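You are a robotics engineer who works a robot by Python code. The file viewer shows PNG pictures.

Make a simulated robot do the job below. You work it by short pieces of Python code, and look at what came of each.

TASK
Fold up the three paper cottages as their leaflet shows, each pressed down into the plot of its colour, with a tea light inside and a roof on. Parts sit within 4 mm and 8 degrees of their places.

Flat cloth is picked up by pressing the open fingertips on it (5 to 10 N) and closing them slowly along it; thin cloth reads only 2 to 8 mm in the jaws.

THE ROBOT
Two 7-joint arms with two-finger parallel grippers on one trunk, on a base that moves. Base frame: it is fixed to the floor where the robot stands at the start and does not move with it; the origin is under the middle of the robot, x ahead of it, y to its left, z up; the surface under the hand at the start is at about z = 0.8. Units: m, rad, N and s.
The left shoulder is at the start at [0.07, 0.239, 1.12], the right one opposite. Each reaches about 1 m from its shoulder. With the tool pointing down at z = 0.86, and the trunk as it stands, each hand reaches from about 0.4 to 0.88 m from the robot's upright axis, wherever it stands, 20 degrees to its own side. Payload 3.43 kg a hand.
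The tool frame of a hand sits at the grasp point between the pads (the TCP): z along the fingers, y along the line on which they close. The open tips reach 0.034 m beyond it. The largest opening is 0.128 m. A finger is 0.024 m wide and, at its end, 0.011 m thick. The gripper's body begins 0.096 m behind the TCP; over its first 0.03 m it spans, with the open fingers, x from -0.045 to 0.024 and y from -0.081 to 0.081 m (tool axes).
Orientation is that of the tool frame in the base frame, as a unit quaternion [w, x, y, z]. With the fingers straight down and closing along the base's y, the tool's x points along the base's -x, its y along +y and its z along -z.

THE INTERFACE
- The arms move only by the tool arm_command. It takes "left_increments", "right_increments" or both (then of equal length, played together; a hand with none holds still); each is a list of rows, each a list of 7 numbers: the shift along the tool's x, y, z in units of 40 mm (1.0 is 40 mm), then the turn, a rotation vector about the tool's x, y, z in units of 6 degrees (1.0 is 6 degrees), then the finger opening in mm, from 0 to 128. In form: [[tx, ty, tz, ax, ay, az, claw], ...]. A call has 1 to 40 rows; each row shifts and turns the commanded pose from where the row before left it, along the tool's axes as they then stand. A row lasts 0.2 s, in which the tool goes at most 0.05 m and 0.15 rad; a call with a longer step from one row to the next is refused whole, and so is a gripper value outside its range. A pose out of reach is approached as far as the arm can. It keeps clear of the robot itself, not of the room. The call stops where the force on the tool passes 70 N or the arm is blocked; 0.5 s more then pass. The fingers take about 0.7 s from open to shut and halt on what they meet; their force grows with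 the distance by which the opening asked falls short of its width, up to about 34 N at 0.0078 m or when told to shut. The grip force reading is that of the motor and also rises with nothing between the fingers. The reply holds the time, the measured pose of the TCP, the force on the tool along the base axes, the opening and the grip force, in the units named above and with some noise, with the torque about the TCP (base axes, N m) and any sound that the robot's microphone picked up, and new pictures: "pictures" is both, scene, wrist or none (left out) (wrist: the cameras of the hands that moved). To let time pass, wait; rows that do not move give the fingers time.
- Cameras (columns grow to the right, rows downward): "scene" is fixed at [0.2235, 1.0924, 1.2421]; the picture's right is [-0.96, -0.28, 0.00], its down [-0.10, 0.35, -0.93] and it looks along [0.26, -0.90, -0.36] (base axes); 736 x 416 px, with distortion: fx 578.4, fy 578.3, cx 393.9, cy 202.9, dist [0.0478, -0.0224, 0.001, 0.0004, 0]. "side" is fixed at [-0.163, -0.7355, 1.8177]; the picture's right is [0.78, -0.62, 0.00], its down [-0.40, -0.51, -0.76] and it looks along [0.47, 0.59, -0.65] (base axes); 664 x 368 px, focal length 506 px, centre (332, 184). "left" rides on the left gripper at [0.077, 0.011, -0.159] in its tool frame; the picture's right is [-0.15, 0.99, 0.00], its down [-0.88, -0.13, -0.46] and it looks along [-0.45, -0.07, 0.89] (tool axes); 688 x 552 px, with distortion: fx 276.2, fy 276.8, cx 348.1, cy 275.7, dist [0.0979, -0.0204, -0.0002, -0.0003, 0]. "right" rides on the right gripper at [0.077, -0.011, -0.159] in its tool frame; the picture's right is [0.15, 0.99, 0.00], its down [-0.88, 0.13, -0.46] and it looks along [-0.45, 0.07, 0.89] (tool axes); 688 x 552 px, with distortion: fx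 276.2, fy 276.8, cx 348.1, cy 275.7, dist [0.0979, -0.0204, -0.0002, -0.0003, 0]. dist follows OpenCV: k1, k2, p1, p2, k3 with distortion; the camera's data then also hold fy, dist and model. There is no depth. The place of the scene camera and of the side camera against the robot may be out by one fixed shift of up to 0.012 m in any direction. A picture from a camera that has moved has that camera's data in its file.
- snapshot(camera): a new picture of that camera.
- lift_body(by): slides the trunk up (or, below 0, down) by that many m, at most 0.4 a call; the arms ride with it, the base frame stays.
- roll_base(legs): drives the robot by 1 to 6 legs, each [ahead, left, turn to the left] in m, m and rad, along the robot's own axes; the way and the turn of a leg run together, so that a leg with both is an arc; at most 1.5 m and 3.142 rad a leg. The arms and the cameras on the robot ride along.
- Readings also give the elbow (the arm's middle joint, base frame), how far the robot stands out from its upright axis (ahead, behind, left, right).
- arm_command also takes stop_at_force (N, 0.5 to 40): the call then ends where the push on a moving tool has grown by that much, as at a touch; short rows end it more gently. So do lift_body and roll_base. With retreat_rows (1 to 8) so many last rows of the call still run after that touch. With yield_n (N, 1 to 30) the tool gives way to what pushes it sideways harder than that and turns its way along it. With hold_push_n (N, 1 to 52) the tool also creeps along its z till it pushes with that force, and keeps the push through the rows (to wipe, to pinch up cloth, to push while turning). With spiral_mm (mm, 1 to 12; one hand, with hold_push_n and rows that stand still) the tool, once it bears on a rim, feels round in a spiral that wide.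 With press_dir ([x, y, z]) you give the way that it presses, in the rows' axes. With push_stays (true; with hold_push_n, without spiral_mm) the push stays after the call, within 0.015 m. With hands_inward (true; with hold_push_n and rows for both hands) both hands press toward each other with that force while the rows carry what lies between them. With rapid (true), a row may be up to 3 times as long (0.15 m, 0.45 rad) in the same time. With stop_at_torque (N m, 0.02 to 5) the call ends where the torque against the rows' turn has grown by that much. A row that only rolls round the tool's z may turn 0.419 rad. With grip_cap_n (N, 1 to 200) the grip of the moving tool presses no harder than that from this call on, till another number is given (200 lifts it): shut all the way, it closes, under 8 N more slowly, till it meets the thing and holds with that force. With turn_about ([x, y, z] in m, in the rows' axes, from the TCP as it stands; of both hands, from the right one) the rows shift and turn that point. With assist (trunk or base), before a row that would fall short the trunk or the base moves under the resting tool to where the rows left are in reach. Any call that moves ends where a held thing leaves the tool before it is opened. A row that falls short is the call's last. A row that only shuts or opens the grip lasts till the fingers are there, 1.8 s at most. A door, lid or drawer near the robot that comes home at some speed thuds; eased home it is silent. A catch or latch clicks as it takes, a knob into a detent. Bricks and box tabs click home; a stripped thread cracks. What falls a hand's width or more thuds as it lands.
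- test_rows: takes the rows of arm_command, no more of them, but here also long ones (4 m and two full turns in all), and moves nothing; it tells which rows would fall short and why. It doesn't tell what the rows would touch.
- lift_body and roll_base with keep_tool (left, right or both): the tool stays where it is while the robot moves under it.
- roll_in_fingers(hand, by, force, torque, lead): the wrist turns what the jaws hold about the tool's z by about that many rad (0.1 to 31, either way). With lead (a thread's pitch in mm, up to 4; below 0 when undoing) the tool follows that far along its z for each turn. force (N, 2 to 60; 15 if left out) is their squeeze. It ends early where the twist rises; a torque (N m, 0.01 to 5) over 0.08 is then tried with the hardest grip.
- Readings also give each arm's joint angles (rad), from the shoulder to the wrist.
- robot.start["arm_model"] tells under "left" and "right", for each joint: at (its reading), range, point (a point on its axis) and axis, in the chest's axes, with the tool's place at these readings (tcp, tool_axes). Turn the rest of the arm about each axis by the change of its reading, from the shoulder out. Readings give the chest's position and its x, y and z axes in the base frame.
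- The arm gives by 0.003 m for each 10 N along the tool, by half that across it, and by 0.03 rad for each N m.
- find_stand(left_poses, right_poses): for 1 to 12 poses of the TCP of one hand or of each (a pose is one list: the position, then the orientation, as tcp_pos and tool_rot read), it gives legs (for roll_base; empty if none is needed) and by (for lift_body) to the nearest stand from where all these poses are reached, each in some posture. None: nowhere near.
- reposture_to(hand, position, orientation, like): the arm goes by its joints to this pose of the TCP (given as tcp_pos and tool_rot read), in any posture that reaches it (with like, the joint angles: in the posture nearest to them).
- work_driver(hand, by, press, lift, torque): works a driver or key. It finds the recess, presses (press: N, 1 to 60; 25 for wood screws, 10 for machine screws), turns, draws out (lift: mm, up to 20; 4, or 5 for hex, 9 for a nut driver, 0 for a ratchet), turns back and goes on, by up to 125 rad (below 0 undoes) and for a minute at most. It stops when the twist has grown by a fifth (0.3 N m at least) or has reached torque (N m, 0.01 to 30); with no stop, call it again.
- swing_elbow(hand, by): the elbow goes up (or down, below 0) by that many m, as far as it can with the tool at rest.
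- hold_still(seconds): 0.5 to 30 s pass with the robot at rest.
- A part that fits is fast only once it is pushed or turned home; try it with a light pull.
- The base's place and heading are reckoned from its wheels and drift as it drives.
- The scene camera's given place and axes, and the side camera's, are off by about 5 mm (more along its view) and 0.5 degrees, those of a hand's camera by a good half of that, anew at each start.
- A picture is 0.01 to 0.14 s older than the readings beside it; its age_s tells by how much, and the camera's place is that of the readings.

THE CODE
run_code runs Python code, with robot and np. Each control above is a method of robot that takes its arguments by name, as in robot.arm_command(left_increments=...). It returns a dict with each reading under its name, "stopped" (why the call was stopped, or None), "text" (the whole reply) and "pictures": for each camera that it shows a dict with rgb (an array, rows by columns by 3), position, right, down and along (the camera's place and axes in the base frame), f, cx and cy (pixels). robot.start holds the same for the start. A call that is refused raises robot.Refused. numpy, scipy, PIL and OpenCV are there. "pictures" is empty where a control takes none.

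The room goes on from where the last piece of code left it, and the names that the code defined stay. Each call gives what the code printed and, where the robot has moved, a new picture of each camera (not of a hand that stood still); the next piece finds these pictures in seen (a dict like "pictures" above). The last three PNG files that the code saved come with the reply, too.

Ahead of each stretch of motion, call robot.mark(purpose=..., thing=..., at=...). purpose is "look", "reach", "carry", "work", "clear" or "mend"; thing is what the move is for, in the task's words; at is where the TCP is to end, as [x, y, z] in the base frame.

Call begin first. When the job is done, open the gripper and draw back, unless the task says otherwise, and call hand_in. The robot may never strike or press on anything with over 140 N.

Request:
begin()

```text
The code runs in /workdir/runs/start0.
t: 0.0
left_tcp_pos: [0.4376, 0.497, 1.1369]
left_tool_rot: [0.0, 0.0, 1.0, -0.001]
left_ft_force: [0.1, -0.2, 0.4]
left_torque: [0.0, 0.0, -0.01]
left_width: 0.1281
left_finger_force: 0.1
left_joint angles: [-0.058, 2.098, 0.304, 1.871, 2.14, -1.614, 0.412]
left_elbow: [0.114, 0.608, 1.3403]
right_tcp_pos: [0.4412, 0.0018, 1.1041]
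right_tool_rot: [0.0, 0.001, 1.0, 0.0]
right_ft_force: [0.9, -0.4, 0.2]
right_torque: [0.03, 0.0, 0.03]
right_width: 0.128
right_finger_force: 0.0
right_joint angles: [1.742, 0.227, -1.119, 1.943, -1.218, 1.953, -1.319]
right_elbow: [0.4854, -0.3073, 1.2059]
trunk travel left (down, up): [-0.6, 0.34]
robot x, y, heading: [0.0013, -0.0032, 0.005]
stands out: [0.563, 0.299, 0.692, 0.378]
chest position: [0.0049, 0.0022, 1.1182]
chest axes: [[1.0, 0.0, -0.0032], [0.0, 1.0, -0.0017], [0.0032, 0.0017, 1.0]]
at 0 s; pictures: scene, right, left, side
```

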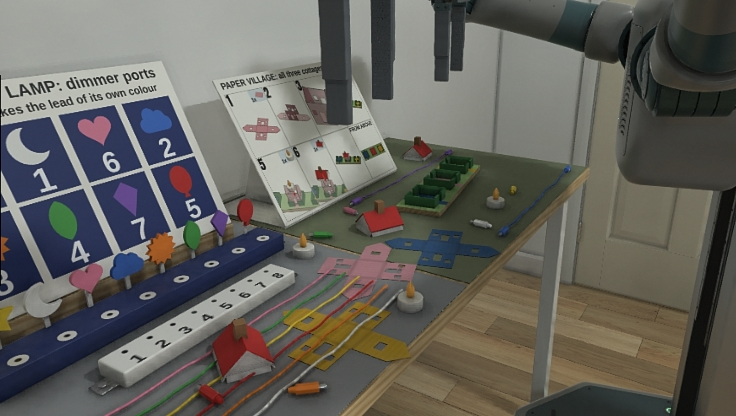

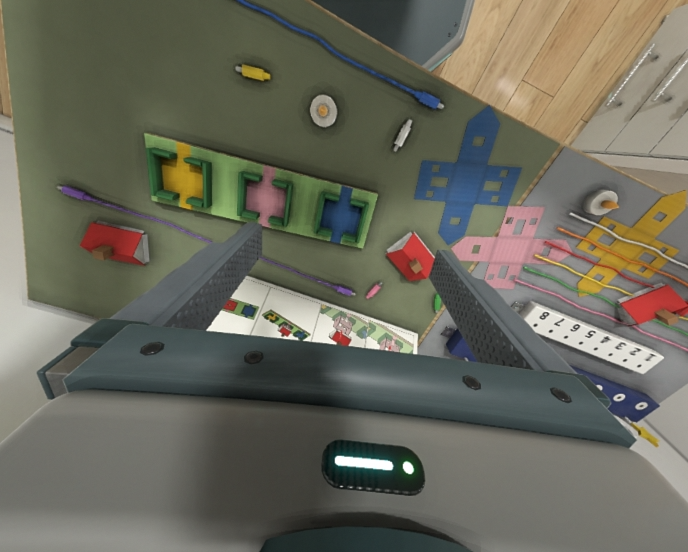

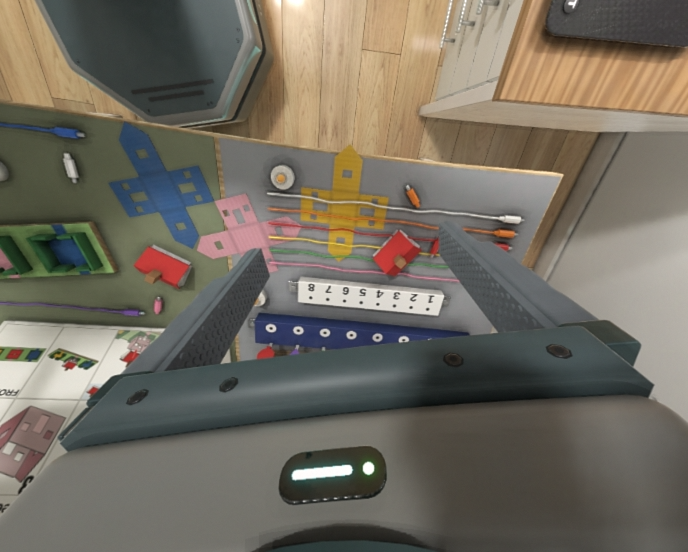

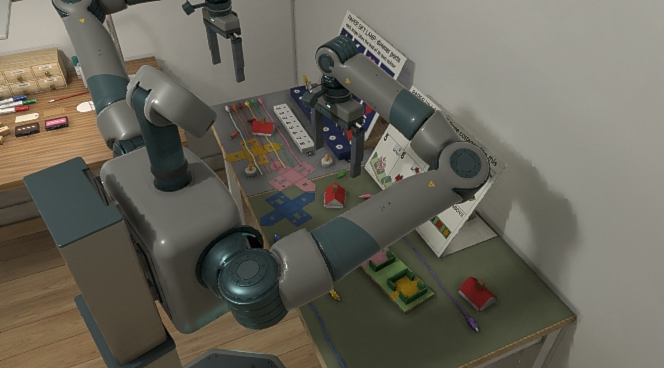

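```python
import cv2, json
from PIL import Image
S=robot.start
print(S.keys())
for k,p in S['pictures'].items():
    print(k,{a:(b if a!='rgb' else b.shape) for a,b in p.items()})
def crop(p,x0,y0,x1,y1,s,name):
    im=p['rgb'] if isinstance(p,dict) else p
    c=im[y0:y1,x0:x1]
    c=cv2.resize(c,None,fx=s,fy=s,interpolation=cv2.INTER_CUBIC)
    Image.fromarray(c).save(name)
P0=S['pictures']
crop(P0['scene'],200,50,410,240,6,'a.png')
crop(P0['right'],130,100,560,370,3,'b.png')
crop(P0['left'],90,110,540,340,3,'c.png')
print(S['arm_model'])
```

```text
dict_keys(['stopped', 'text', 't', 'left_tcp_pos', 'left_tool_rot', 'left_ft_force', 'left_torque', 'left_width', 'left_finger_force', 'left_joint angles', 'left_elbow', 'right_tcp_pos', 'right_tool_rot', 'right_ft_force', 'right_torque', 'right_width', 'right_finger_force', 'right_joint angles', 'right_elbow', 'trunk travel left (down, up)', 'robot x, y, heading', 'stands out', 'chest position', 'chest axes', 'pictures', 'arm_model'])
scene {'position': array([0.2235, 1.0924, 1.2421]), 'right': array([-0.9607, -0.2774,  0.    ]), 'down': array([-0.1007,  0.3486, -0.9318]), 'along': array([ 0.2585, -0.8953, -0.3629]), 'f': 578.4, 'cx': 393.9, 'cy': 202.9, 'fy': 578.3, 'dist': array([ 0.0478, -0.0224,  0.001 ,  0.0004,  0.    ]), 'model': 'radial', 'age_s': 0.031, 'rgb': (416, 736, 3)}
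right {'position': array([ 0.3657, -0.0087,  1.262 ]), 'right': array([-0.1462,  0.9893, -0.0016]), 'down': array([0.8803, 0.1308, 0.4559]), 'along': array([ 0.4512,  0.0652, -0.89  ]), 'f': 276.2, 'cx': 348.1, 'cy': 275.7, 'fy': 276.8, 'dist': array([ 0.0979, -0.0204, -0.0002, -0.0003,  0.    ]), 'model': 'radial', 'age_s': 0.043, 'rgb': (552, 688, 3)}
left {'position': array([0.3591, 0.5088, 1.2951]), 'right': array([ 0.1451,  0.9894, -0.001 ]), 'down': array([ 0.8818, -0.1289,  0.4537]), 'along': array([ 0.4488, -0.0666, -0.8911]), 'f': 276.2, 'cx': 348.1, 'cy': 275.7, 'fy': 276.8, 'dist': array([ 0.0979, -0.0204, -0.0002, -0.0003,  0.    ]), 'model': 'radial', 'age_s': 0.046, 'rgb': (552, 688, 3)}
side {'position': array([-0.163 , -0.7355,  1.8177]), 'right': array([ 0.7817, -0.6236,  0.    ]), 'down': array([-0.4049, -0.5076, -0.7605]), 'along': array([ 0.4743,  0.5945, -0.6493]), 'f': 505.5, 'cx': 332.0, 'cy': 184.0, 'age_s': 0.026, 'rgb': (368, 664, 3)}
{'left': {'at': [-0.05725, 2.09806, 0.30404, 1.87029, 2.1403, -1.61513, 0.41155], 'range': [[-1.15192, 2.96706], [-0.40143, 2.56563], [-2.56563, 2.56563], [0.03491, 2.51327], [-2.86234, 2.86234], [-2.00713, 2.00713], [-3.00197, 3.00197]], 'point': [[0.0664, 0.1613, 0.0009], [0.0664, 0.2375, 0.001], [0.0699, 0.3484, 0.0658], [0.1096, 0.6024, 0.2236], [0.2184, 0.5849, 0.2466], [0.4279, 0.4935, 0.2577], [0.4283, 0.4937, 0.2027]], 'axis': [[0.0, -1.0, -0.0017], [0.9985, 0.0001, -0.054], [-0.0272, -0.8633, -0.504], [0.2545, 0.4816, -0.8387], [-0.9156, 0.3991, -0.0487], [-0.3993, -0.9168, -0.0046], [-0.0059, -0.0025, 1.0]], 'slides': [False, False, False, False, False, False, False], 'tcp': [0.4293, 0.4941, 0.0217], 'tool_axes': [[-1.0, -0.0007, -0.0059], [-0.0007, 1.0, 0.0025], [0.0059, 0.0025, -1.0]]}, 'right': {'at':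 [1.74201, 0.22619, -1.11928, 1.94168, -1.21737, 1.95233, -1.31877], 'range': [[-1.15192, 2.96706], [-0.40143, 2.56563], [-2.56563, 2.56563], [0.03491, 2.51327], [-2.86234, 2.86234], [-2.00713, 2.00713], [-3.00197, 3.00197]], 'point': [[0.0664, -0.1652, 0.0003], [0.0664, -0.2414, 0.0002], [0.1897, -0.2703, 0.0219], [0.4815, -0.309, 0.0877], [0.4871, -0.2088, 0.1386], [0.4337, -0.0032, 0.224], [0.434, -0.0031, 0.169]], 'axis': [[0.0, -1.0, -0.0017], [0.1737, 0.0017, -0.9848], [0.9597, -0.2246, 0.1688], [-0.2526, -0.4267, 0.8684], [-0.2332, 0.8979, 0.3734], [-0.9684, -0.2492, -0.0057], [0.0052, 0.0025, -1.0]], 'slides': [False, False, False, False, False, False, False], 'tcp': [0.4349, -0.0027, -0.012], 'tool_axes': [[-1.0, 0.0002, -0.0052], [0.0002, 1.0, 0.0025], [0.0052, 0.0025, -1.0]]}}
at 0 s; pictures: a.png, b.png, c.png
```

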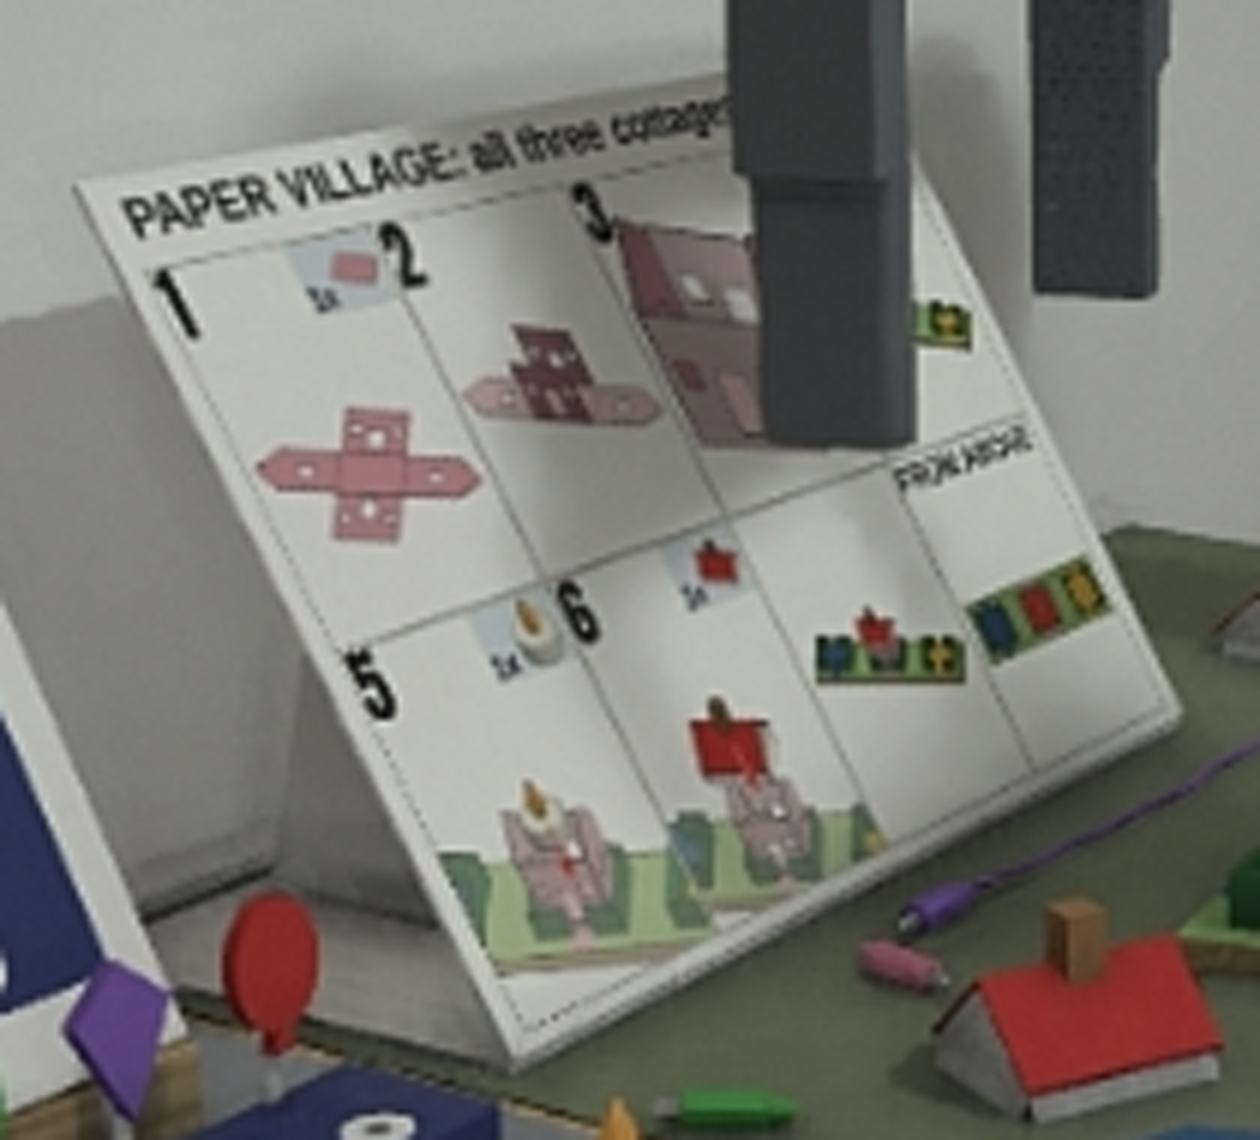

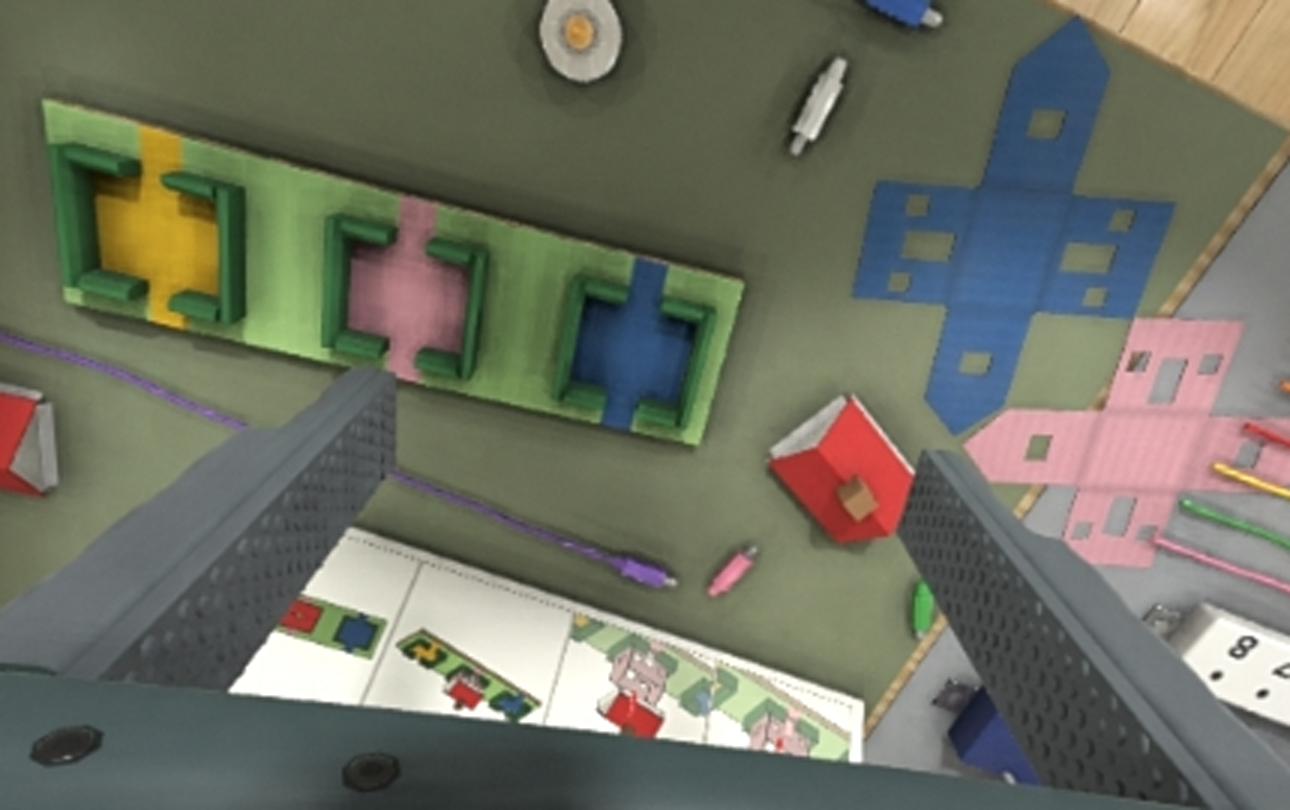

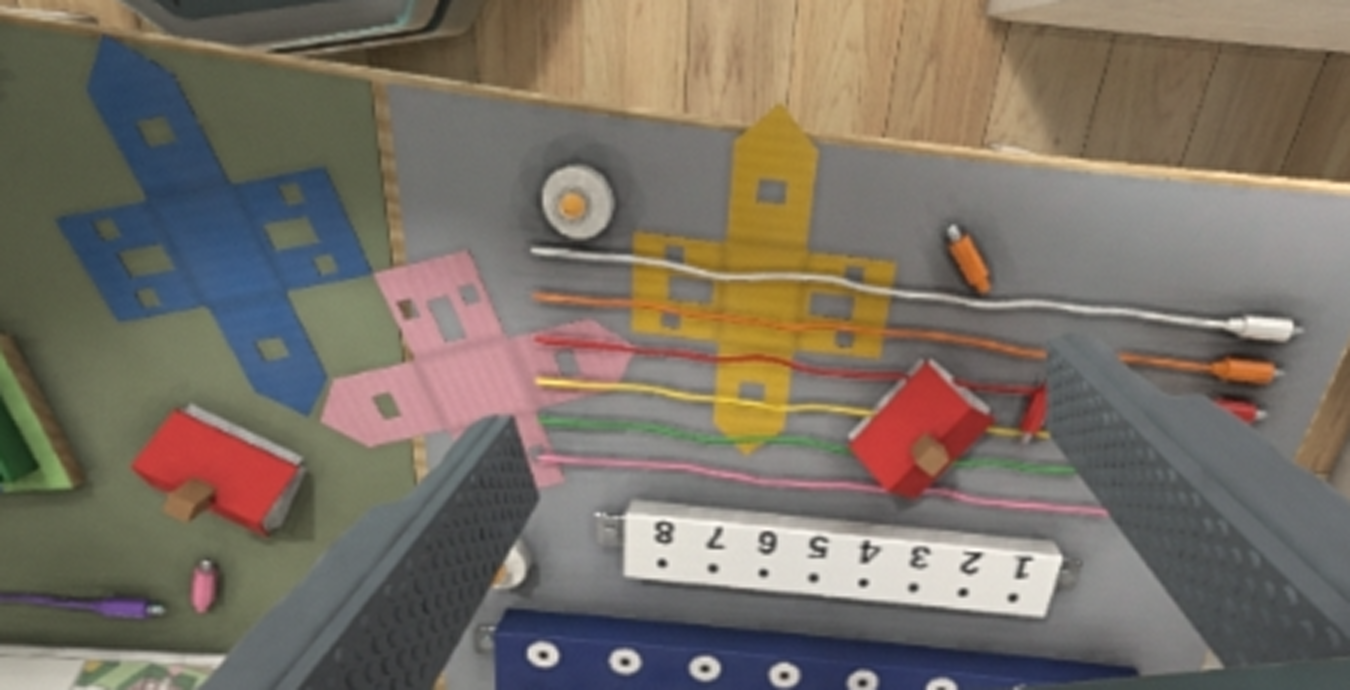

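```python
from scipy.spatial.transform import Rotation as Rot
def K(p): return np.array([[p['f'],0,p['cx']],[0,p.get('fy',p['f']),p['cy']],[0,0,1.]])
def D(p): return np.array(p.get('dist',np.zeros(5)),float)
def Rc(p):
    R=np.array([p['right'],p['down'],p['along']],float)
    u,s,vt=np.linalg.svd(R); return u@vt
def proj(p,X):
    X=np.asarray(X,float); sh=X.shape[:-1]
    c=(X.reshape(-1,3)-p['position'])@Rc(p).T
    x=c[:,0]/c[:,2]; y=c[:,1]/c[:,2]
    k1,k2,p1,p2,k3=D(p); r2=x*x+y*y
    g=1+k1*r2+k2*r2**2+k3*r2**3
    xd=x*g+2*p1*x*y+p2*(r2+2*x*x); yd=y*g+p1*(r2+2*y*y)+2*p2*x*y
    k=K(p); uv=np.stack([k[0,0]*xd+k[0,2],k[1,1]*yd+k[1,2]],-1)
    uv[(c[:,2]<=0.01)|(r2>3.2)]=-1e4
    return uv.reshape(*sh,2)
def ray(p,u,v):
    n=cv2.undistortPointsIter(np.array([[[u,v]]],float),K(p),D(p),None,None,(3,50,1e-9))[0,0]
    d=Rc(p).T@np.array([n[0],n[1],1]); return d/np.linalg.norm(d)
def onz(p,u,v,z):
    d=ray(p,u,v); return p['position']+d*(z-p['position'][2])/d[2]
def tri(*obs):
    A=np.zeros((3,3));b=np.zeros(3)
    for p,u,v in obs:
        d=ray(p,u,v);M=np.eye(3)-np.outer(d,d);A+=M;b+=M@p['position']
    X=np.linalg.solve(A,b)
    return X,[np.round(proj(p,X)-[u,v],1) for p,u,v in obs]
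def ortho(p,x0,x1,y0,y1,z,res,name=None,grid=0.05):
    # picture: up=+x, left=+y
    xs=np.arange(x1,x0,-res); ys=np.arange(y1,y0,-res)
    X,Y=np.meshgrid(xs,ys,indexing='ij')
    uv=proj(p,np.stack([X,Y,np.full_like(X,z)],-1)).astype(np.float32)
    im=cv2.remap(p['rgb'],uv[...,0],uv[...,1],cv2.INTER_CUBIC)
    if grid:
        im=im.copy()
        for gx in np.arange(np.ceil(x0/grid)*grid,x1,grid):
            r=int(round((x1-gx)/res)); cv2.line(im,(0,r),(12,r),(255,255,255),1); cv2.putText(im,'%.2f'%gx,(14,r+4),0,0.45,(255,255,255),1)
            for gy in np.arange(np.ceil(y0/grid)*grid,y1,grid):
                c=int(round((y1-gy)/res)); cv2.drawMarker(im,(c,r),(255,255,255),0,7,1)
        for gy in np.arange(np.ceil(y0/grid)*grid,y1,grid):
            c=int(round((y1-gy)/res)); cv2.putText(im,'%.2f'%gy,(c-15,14),0,0.45,(255,255,255),1)
    if name: Image.fromarray(im).save(name)
    return im
ortho(P0['right'],0.25,0.8,-0.45,0.65,0.8,0.0007,'a.png')
ortho(P0['left'],0.25,0.8,-0.2,0.9,0.8,0.0007,'b.png')
ortho(P0['scene'],0.25,0.8,-0.3,0.8,0.8,0.0007,'c.png')
# blue net tips
print(tri((P0['right'],130+1077/3,100+15/3),(P0['left'],90+105/3,110+37/3)))
print(tri((P0['right'],130+955/3,100+435/3),(P0['left'],90+308/3,110+414/3)))
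print(tri((P0['right'],130+1174/3,100+203/3),(P0['left'],90+328/3,110+170/3)))
print(tri((P0['right'],130+853/3,100+297/3),(P0['left'],90+120/3,110+321/3)))
```

```text
(array([0.30900245, 0.1791119 , 0.79843264]), [array([ 0.6, -1.7]), array([0.9, 1.5])])
(array([0.51266384, 0.1912735 , 0.79732216]), [array([ 0.3, -1.4]), array([0.3, 1.3])])
(array([0.37901029, 0.25938063, 0.79616596]), [array([ 0.5, -1.2]), array([0.4, 1.1])])
(array([0.44367094, 0.11183217, 0.79778157]), [array([ 0.3, -1.5]), array([0.5, 1.4])])
at 0 s; pictures: a.png, b.png, c.png
```

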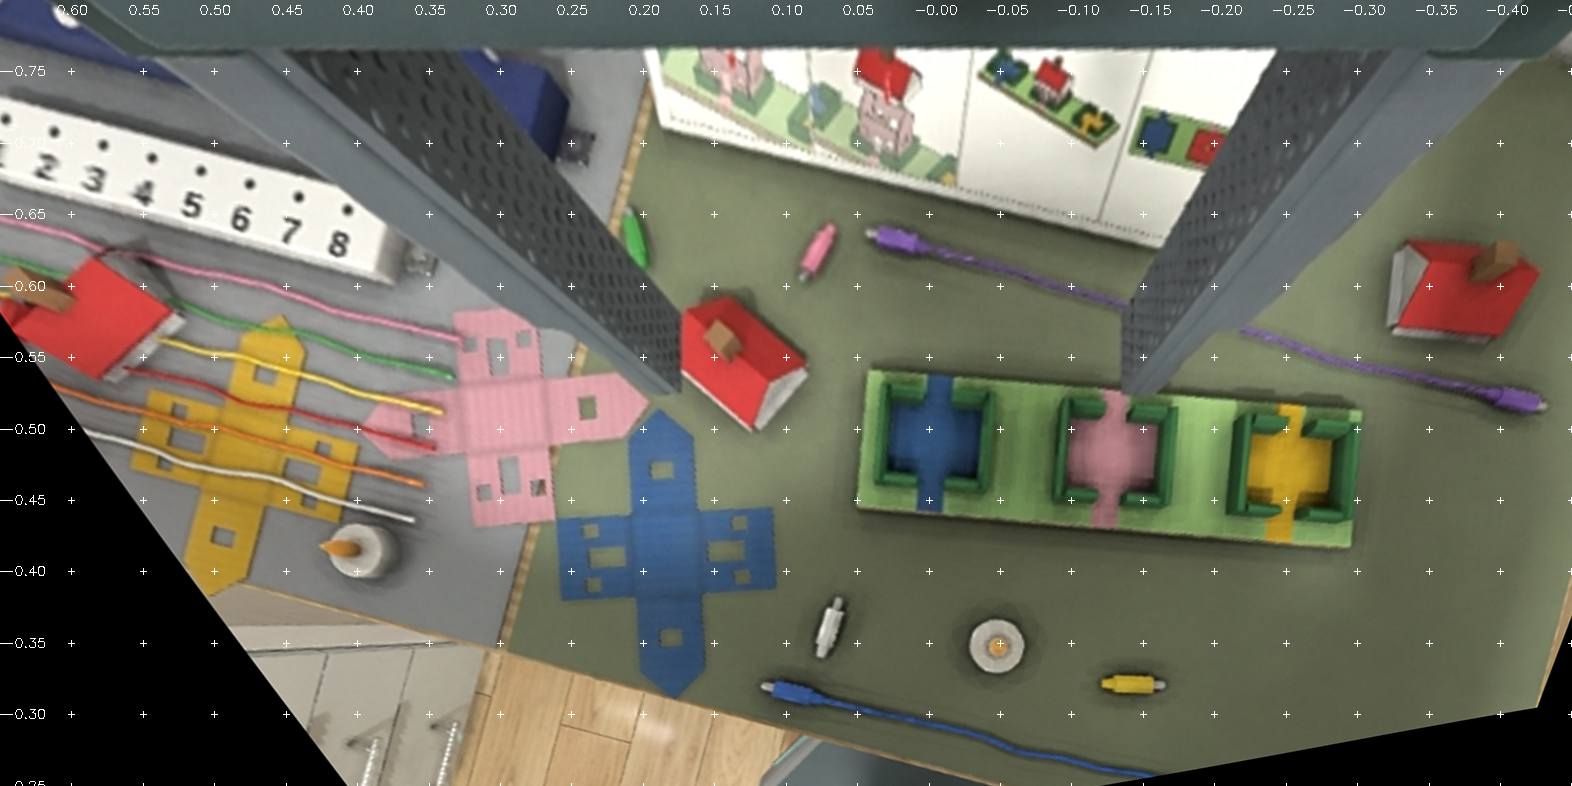

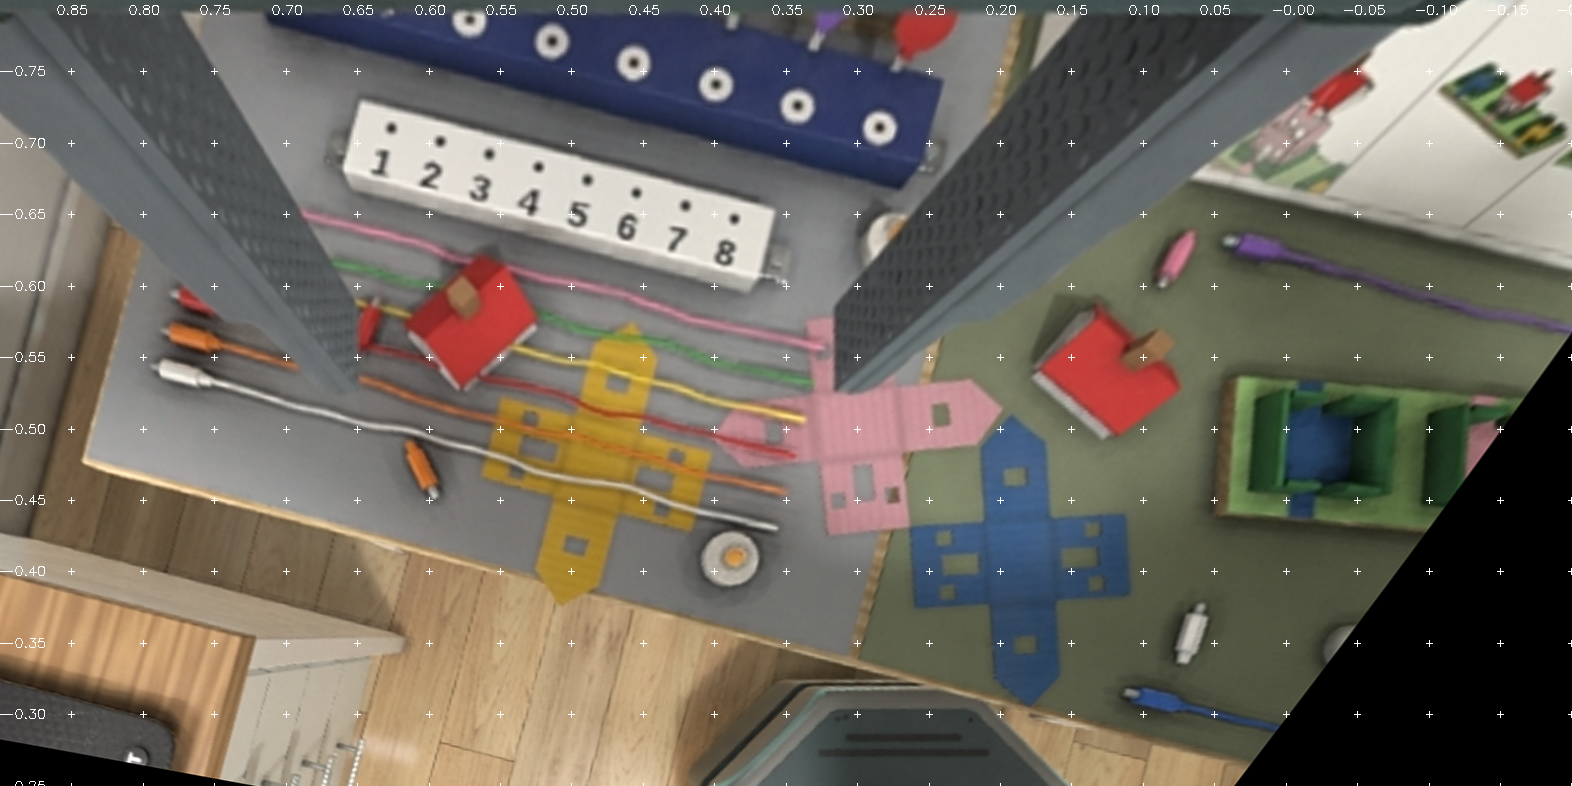

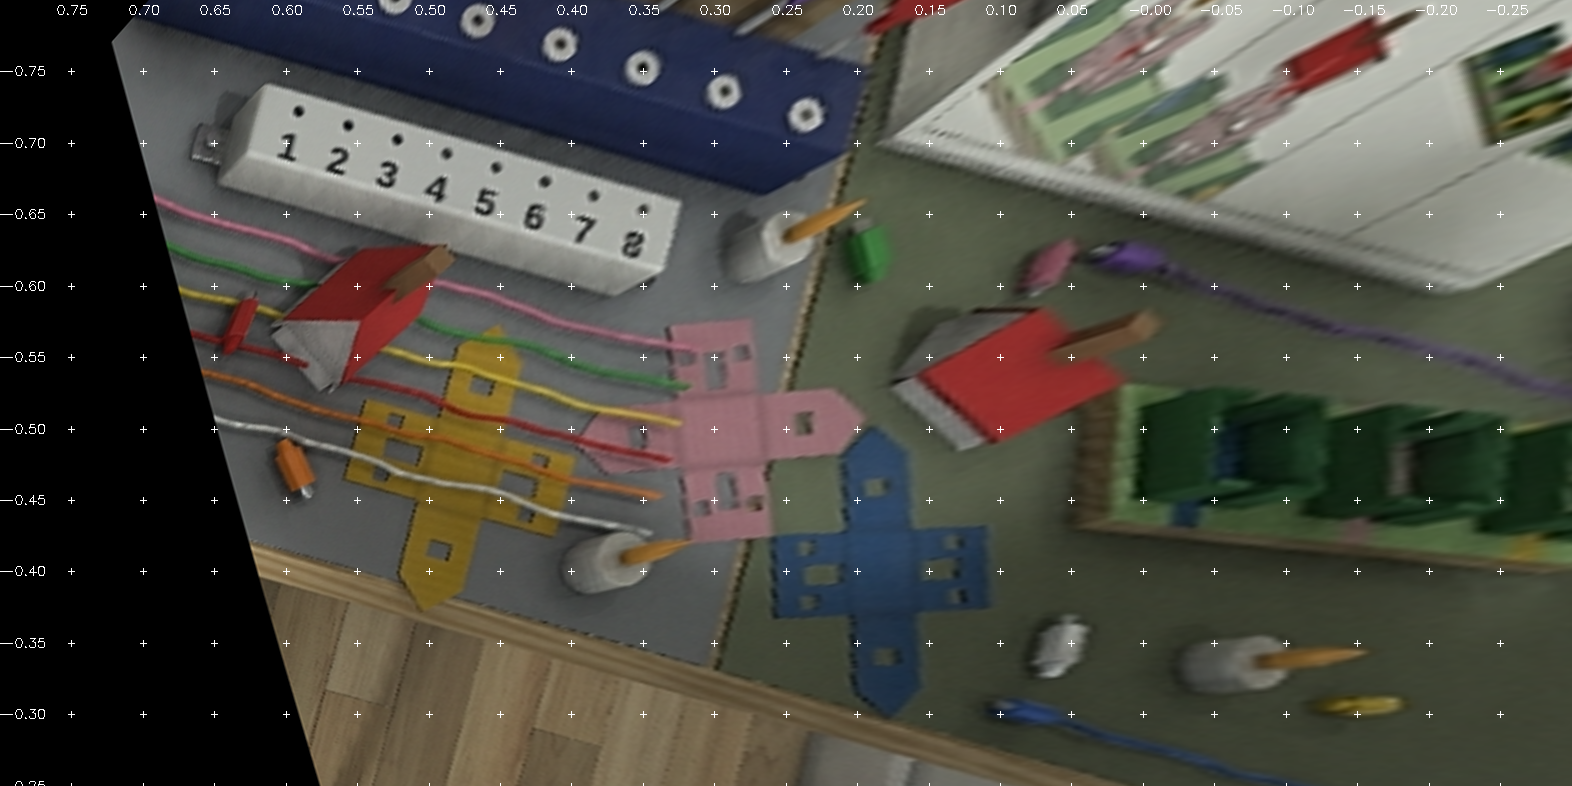

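```python
def snap(cam,n=1):
    ps=[robot.snapshot(camera=cam)['pictures'][cam] for i in range(n)]
    p=dict(ps[-1]); p['rgb']=np.clip(np.mean([q['rgb'].astype(float) for q in ps],0)+.5,0,255).astype(np.uint8)
    return p
A0={c:snap(c,5) for c in ['scene','side','left','right']}
crop(A0['scene'],340,125,540,245,7,'a.png')
crop(A0['right'],135,120,390,260,6,'b.png')
crop(A0['side'],340,80,520,330,5,'c.png')
print(robot.snapshot(camera='side')['text'])
```

```text
taken
at 0 s; pictures: a.png, b.png, c.png
```

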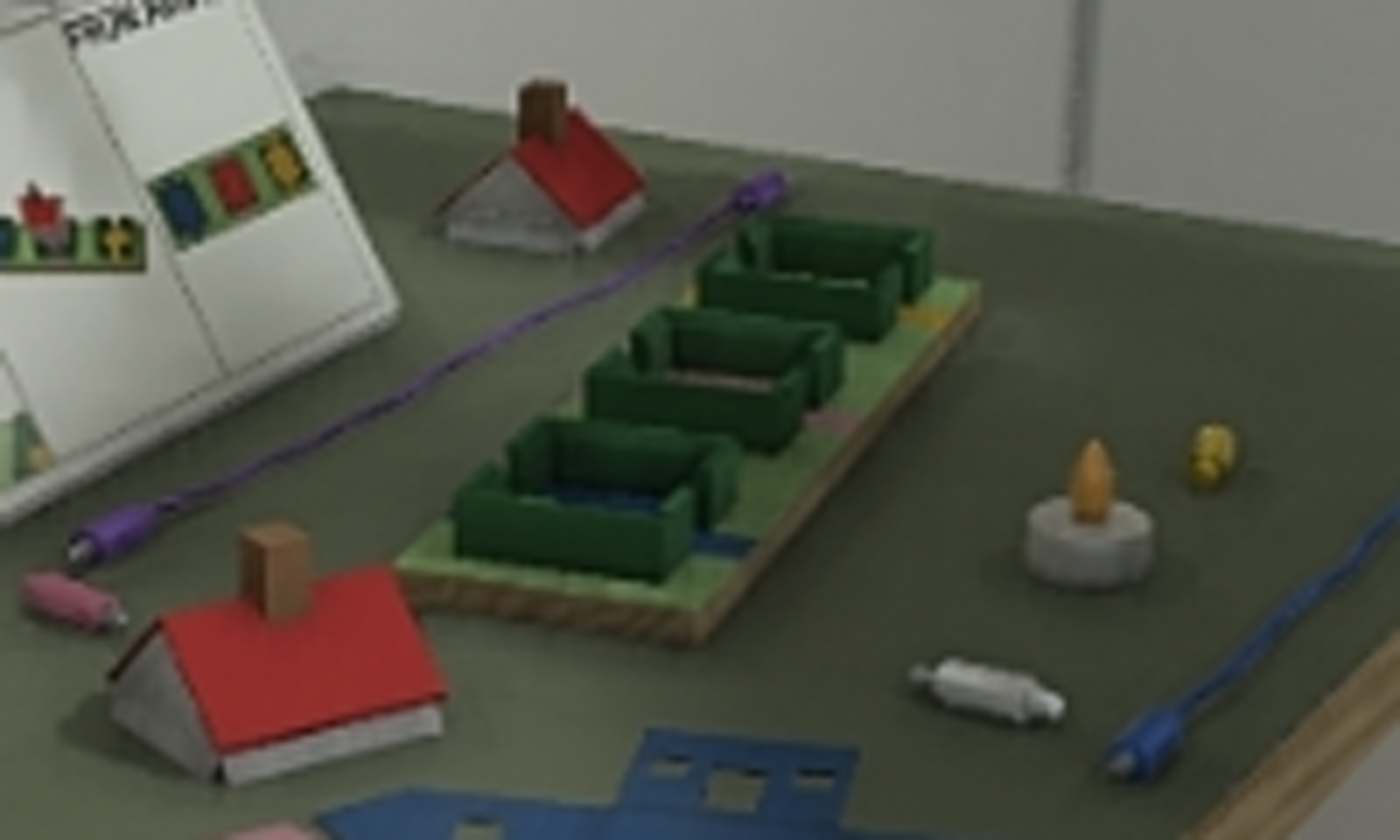

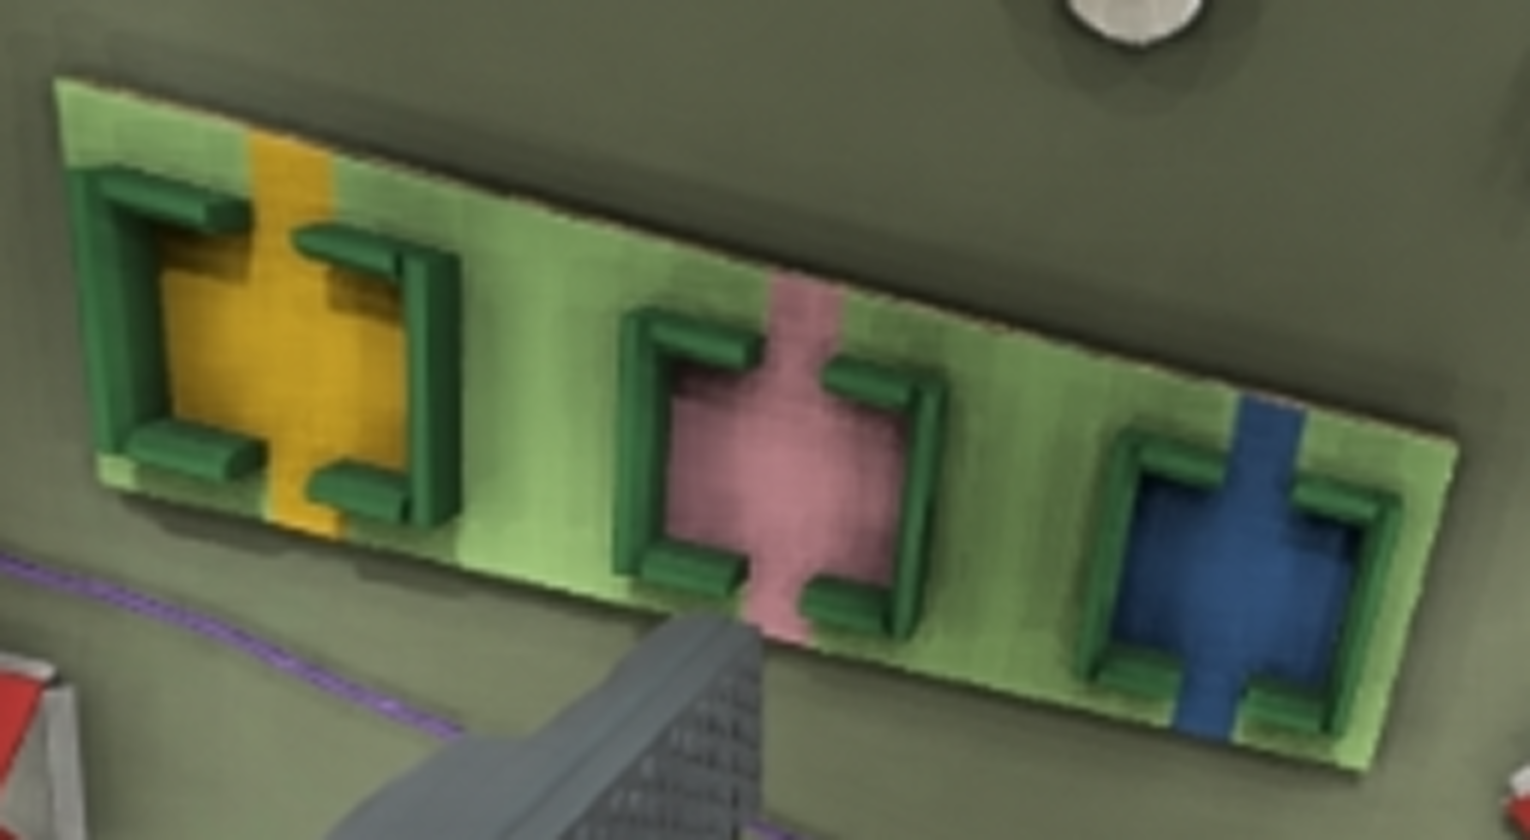

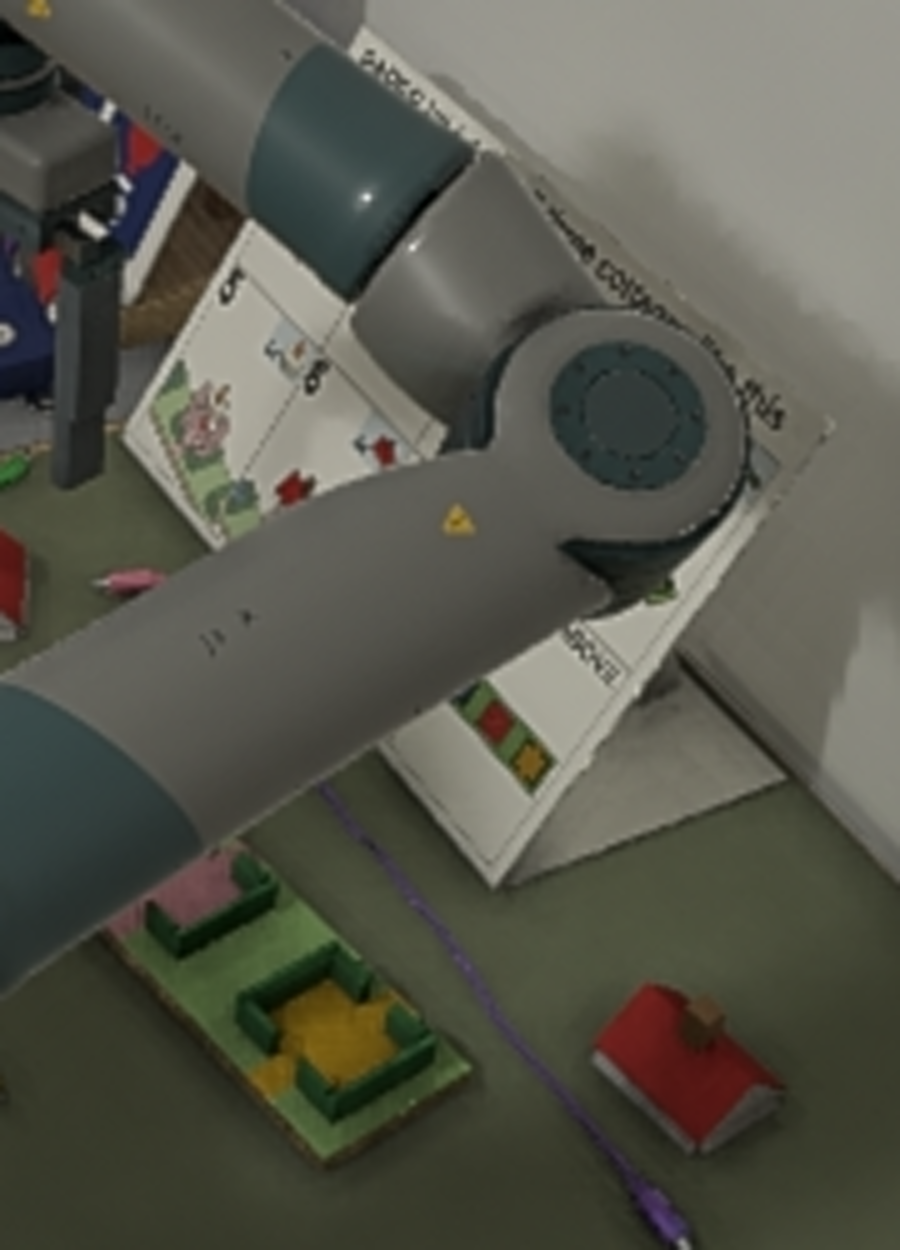

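```python
np.set_printoptions(precision=4,suppress=True,linewidth=150)
def C(x0,y0,s): return lambda u,v:(x0+(u+.5)/s-.5,y0+(v+.5)/s-.5)
cr=C(135,120,6); cs=C(340,125,7); cd=C(340,80,5)
R_,S_,D_,L_=A0['right'],A0['scene'],A0['side'],A0['left']
print(tri((R_,*cr(1458,445)),(S_,*cs(703,612))))
print(tri((R_,*cr(1365,772)),(S_,*cs(395,565))))
print(tri((R_,*cr(55,78)),(S_,*cs(980,281)),(D_,*cd(325,1158))))
print(tri((R_,*cr(100,487)),(D_,*cd(470,1068))))
ortho(R_,0.40,0.56,-0.31,0.07,0.807,0.00025,'a.png',0.02)
ortho(R_,0.29,0.60,0.08,0.42,0.797,0.0003,'b.png',0.02)
ortho(L_,0.36,0.66,0.18,0.66,0.797,0.00033,'c.png',0.02)
```

```text
(array([0.437 , 0.0483, 0.8108]), [array([ 0.3, -4.7]), array([-3.4, -0.8])])
(array([0.5297, 0.0394, 0.8127]), [array([ 0.1, -4. ]), array([-3.1, -1.3])])
(array([ 0.4103, -0.2863,  0.8126]), [array([-0.2, -4.5]), array([-4. , -1.7]), array([-1.3,  1.9])])
(array([ 0.508 , -0.2928,  0.8157]), [array([ 0.3, -0.6]), array([ 0.3, -0.2])])
at 0 s; pictures: a.png, b.png, c.png
```

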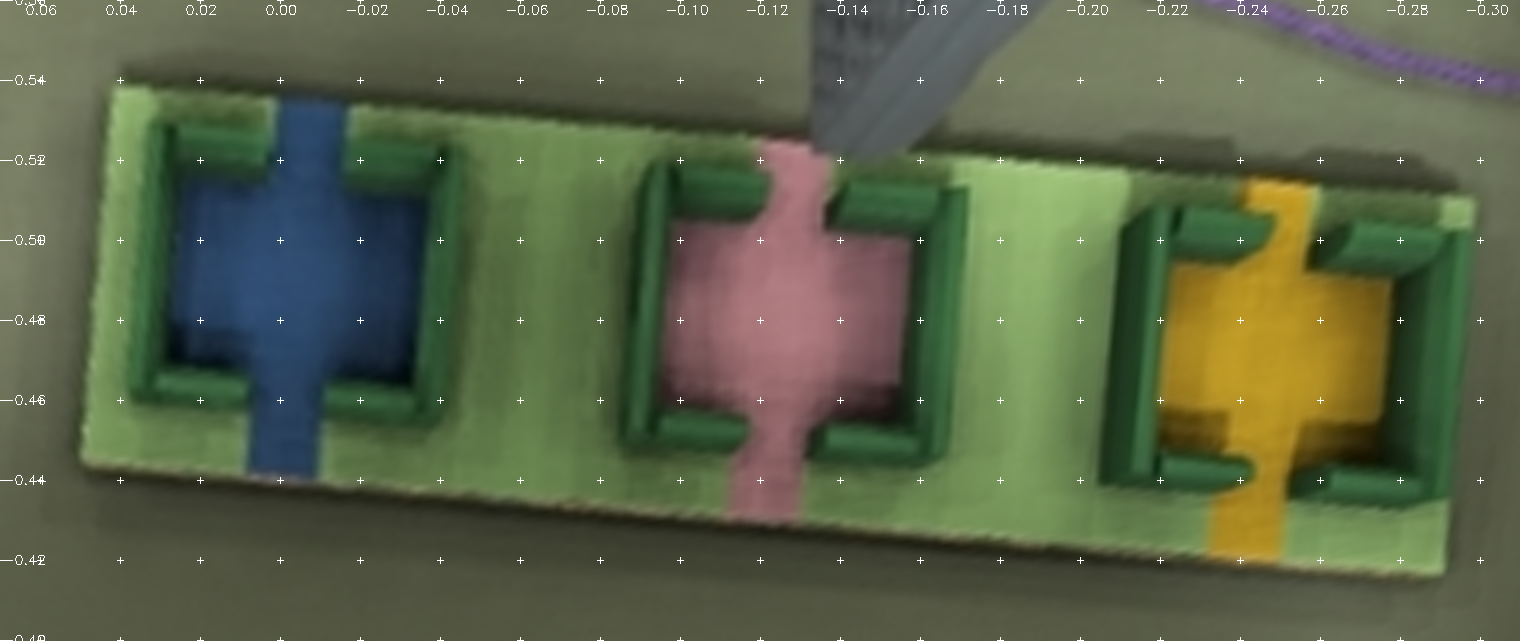

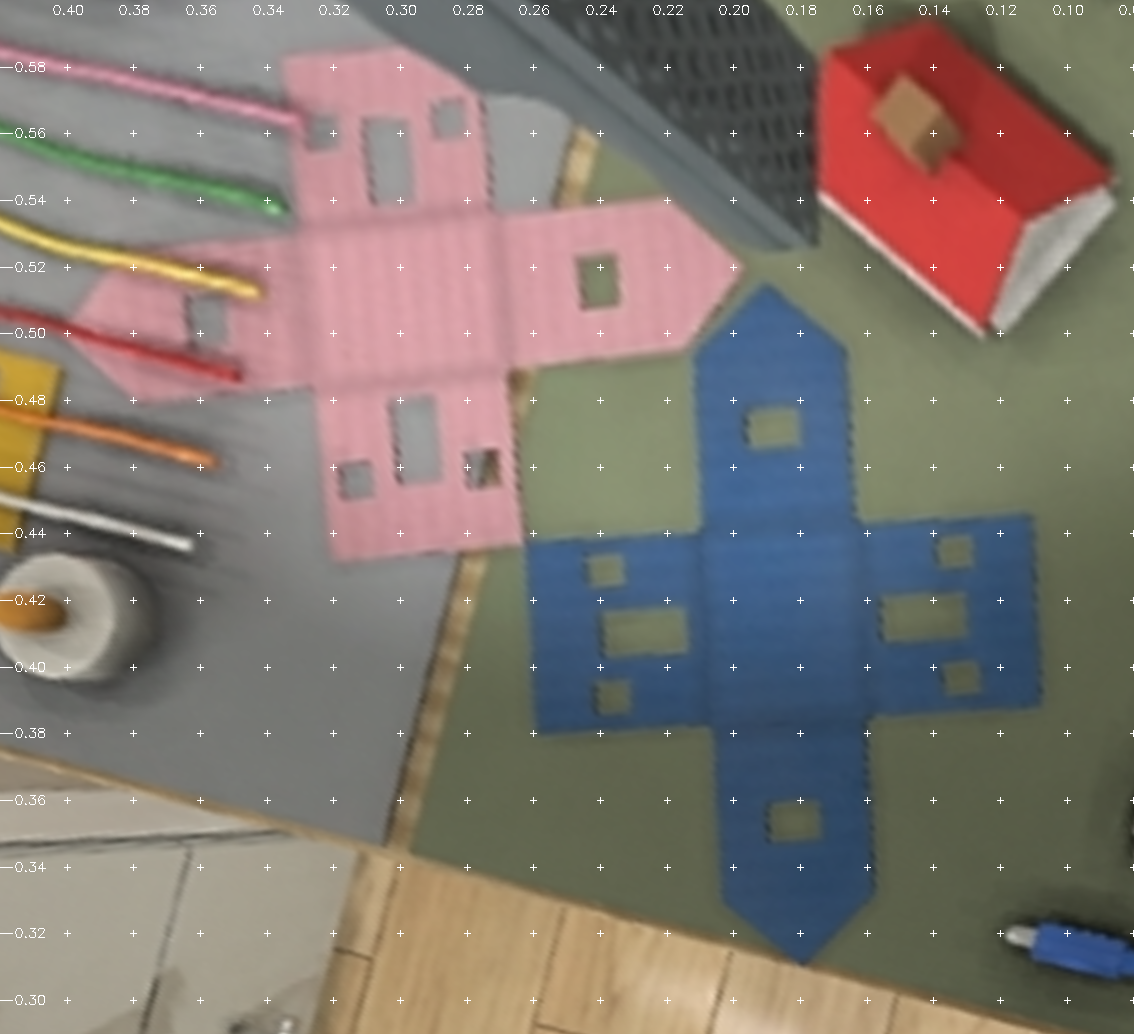

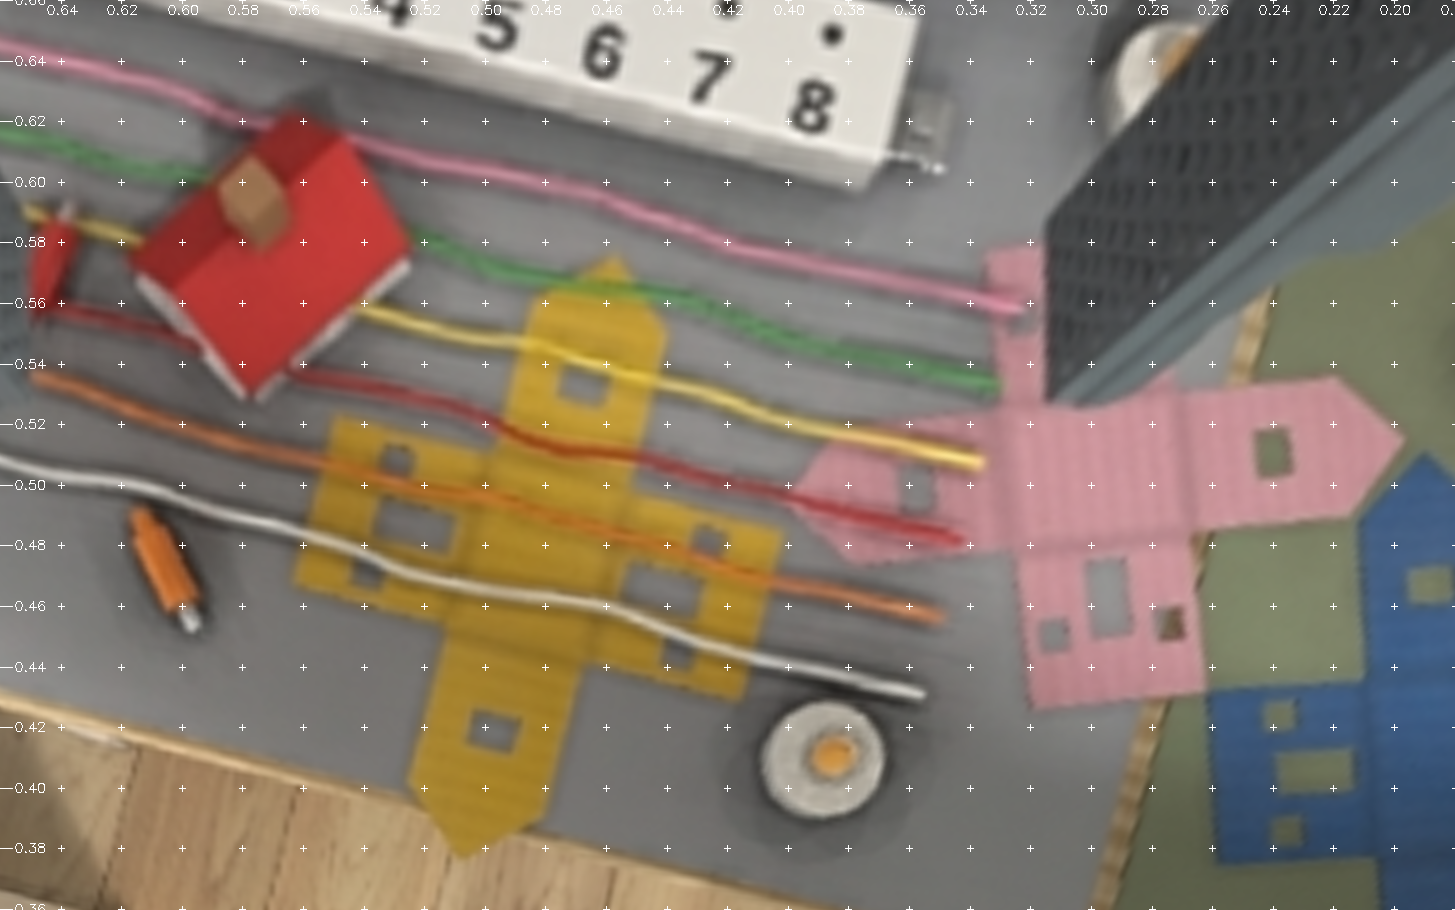

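```python
def q2R(q): q=np.asarray(q,float); return Rot.from_quat([q[1],q[2],q[3],q[0]]).as_matrix()
def R2q(R): x,y,z,w=Rot.from_matrix(R).as_quat(); return [w,x,y,z]
def overlay(p,polys,box,s,name=None,col=(255,0,255),pts=()):
    x0,y0,x1,y1=box
    c=cv2.resize(p['rgb'][y0:y1,x0:x1],None,fx=s,fy=s,interpolation=cv2.INTER_CUBIC).copy()
    f=lambda X:((proj(p,X)-[x0,y0]+.5)*s-.5)
    for P in polys:
        P=np.asarray(P,float)
        Q=np.concatenate([np.linspace(P[i],P[i+1],8) for i in range(len(P)-1)])
        uv=f(Q)
        if np.abs(uv).max()<2e4: cv2.polylines(c,[np.round(uv*16).astype(np.int32)],False,col,1,cv2.LINE_AA,4)
    for X in pts:
        uv=f(np.array(X,float)); cv2.drawMarker(c,(int(round(uv[0])),int(round(uv[1]))),(0,255,255),0,12,1)
    if name: Image.fromarray(c).save(name)
    return c
def fingers(pos,R,w,L=0.06):
    out=[]
    for sg in (1,-1):
        y0=sg*w/2;y1=sg*(w/2+0.011)
        out.append([[.012,y0,.034],[-.012,y0,.034],[-.012,y1,.034],[.012,y1,.034],[.012,y0,.034]])
        for x,y in ((.012,y0),(-.012,y0),(.012,y1)): out.append([[x,y,.034],[x,y,.034-L]])
    return [np.array(o)@R.T+pos for o in out]
for h,nm,box in (('right','a.png',(150,200,560,380)),('left','b.png',(140,200,560,380))):
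    pos=np.array(S[h+'_tcp_pos']);R=q2R(S[h+'_tool_rot'])
    overlay(A0[h],fingers(pos,R,0.128),box,4,nm)
    print(h,(A0[h]['position']-pos)@R, Rc(A0[h])@R)
polys=fingers(np.array(S['left_tcp_pos']),q2R(S['left_tool_rot']),.128)+fingers(np.array(S['right_tcp_pos']),q2R(S['right_tool_rot']),.128)
overlay(A0['scene'],polys,(300,0,490,135),7,'c.png')
```

```text
right [ 0.0755 -0.0107 -0.1579] [[ 0.1482  0.989   0.0016]
 [-0.8801  0.1326 -0.4559]
 [-0.4511  0.0661  0.89  ]]
left [ 0.0785  0.0115 -0.1582] [[-0.1451  0.9894 -0.001 ]
 [-0.8818 -0.1298 -0.4535]
 [-0.4488 -0.0649  0.8913]]
at 0 s; pictures: a.png, b.png, c.png
```

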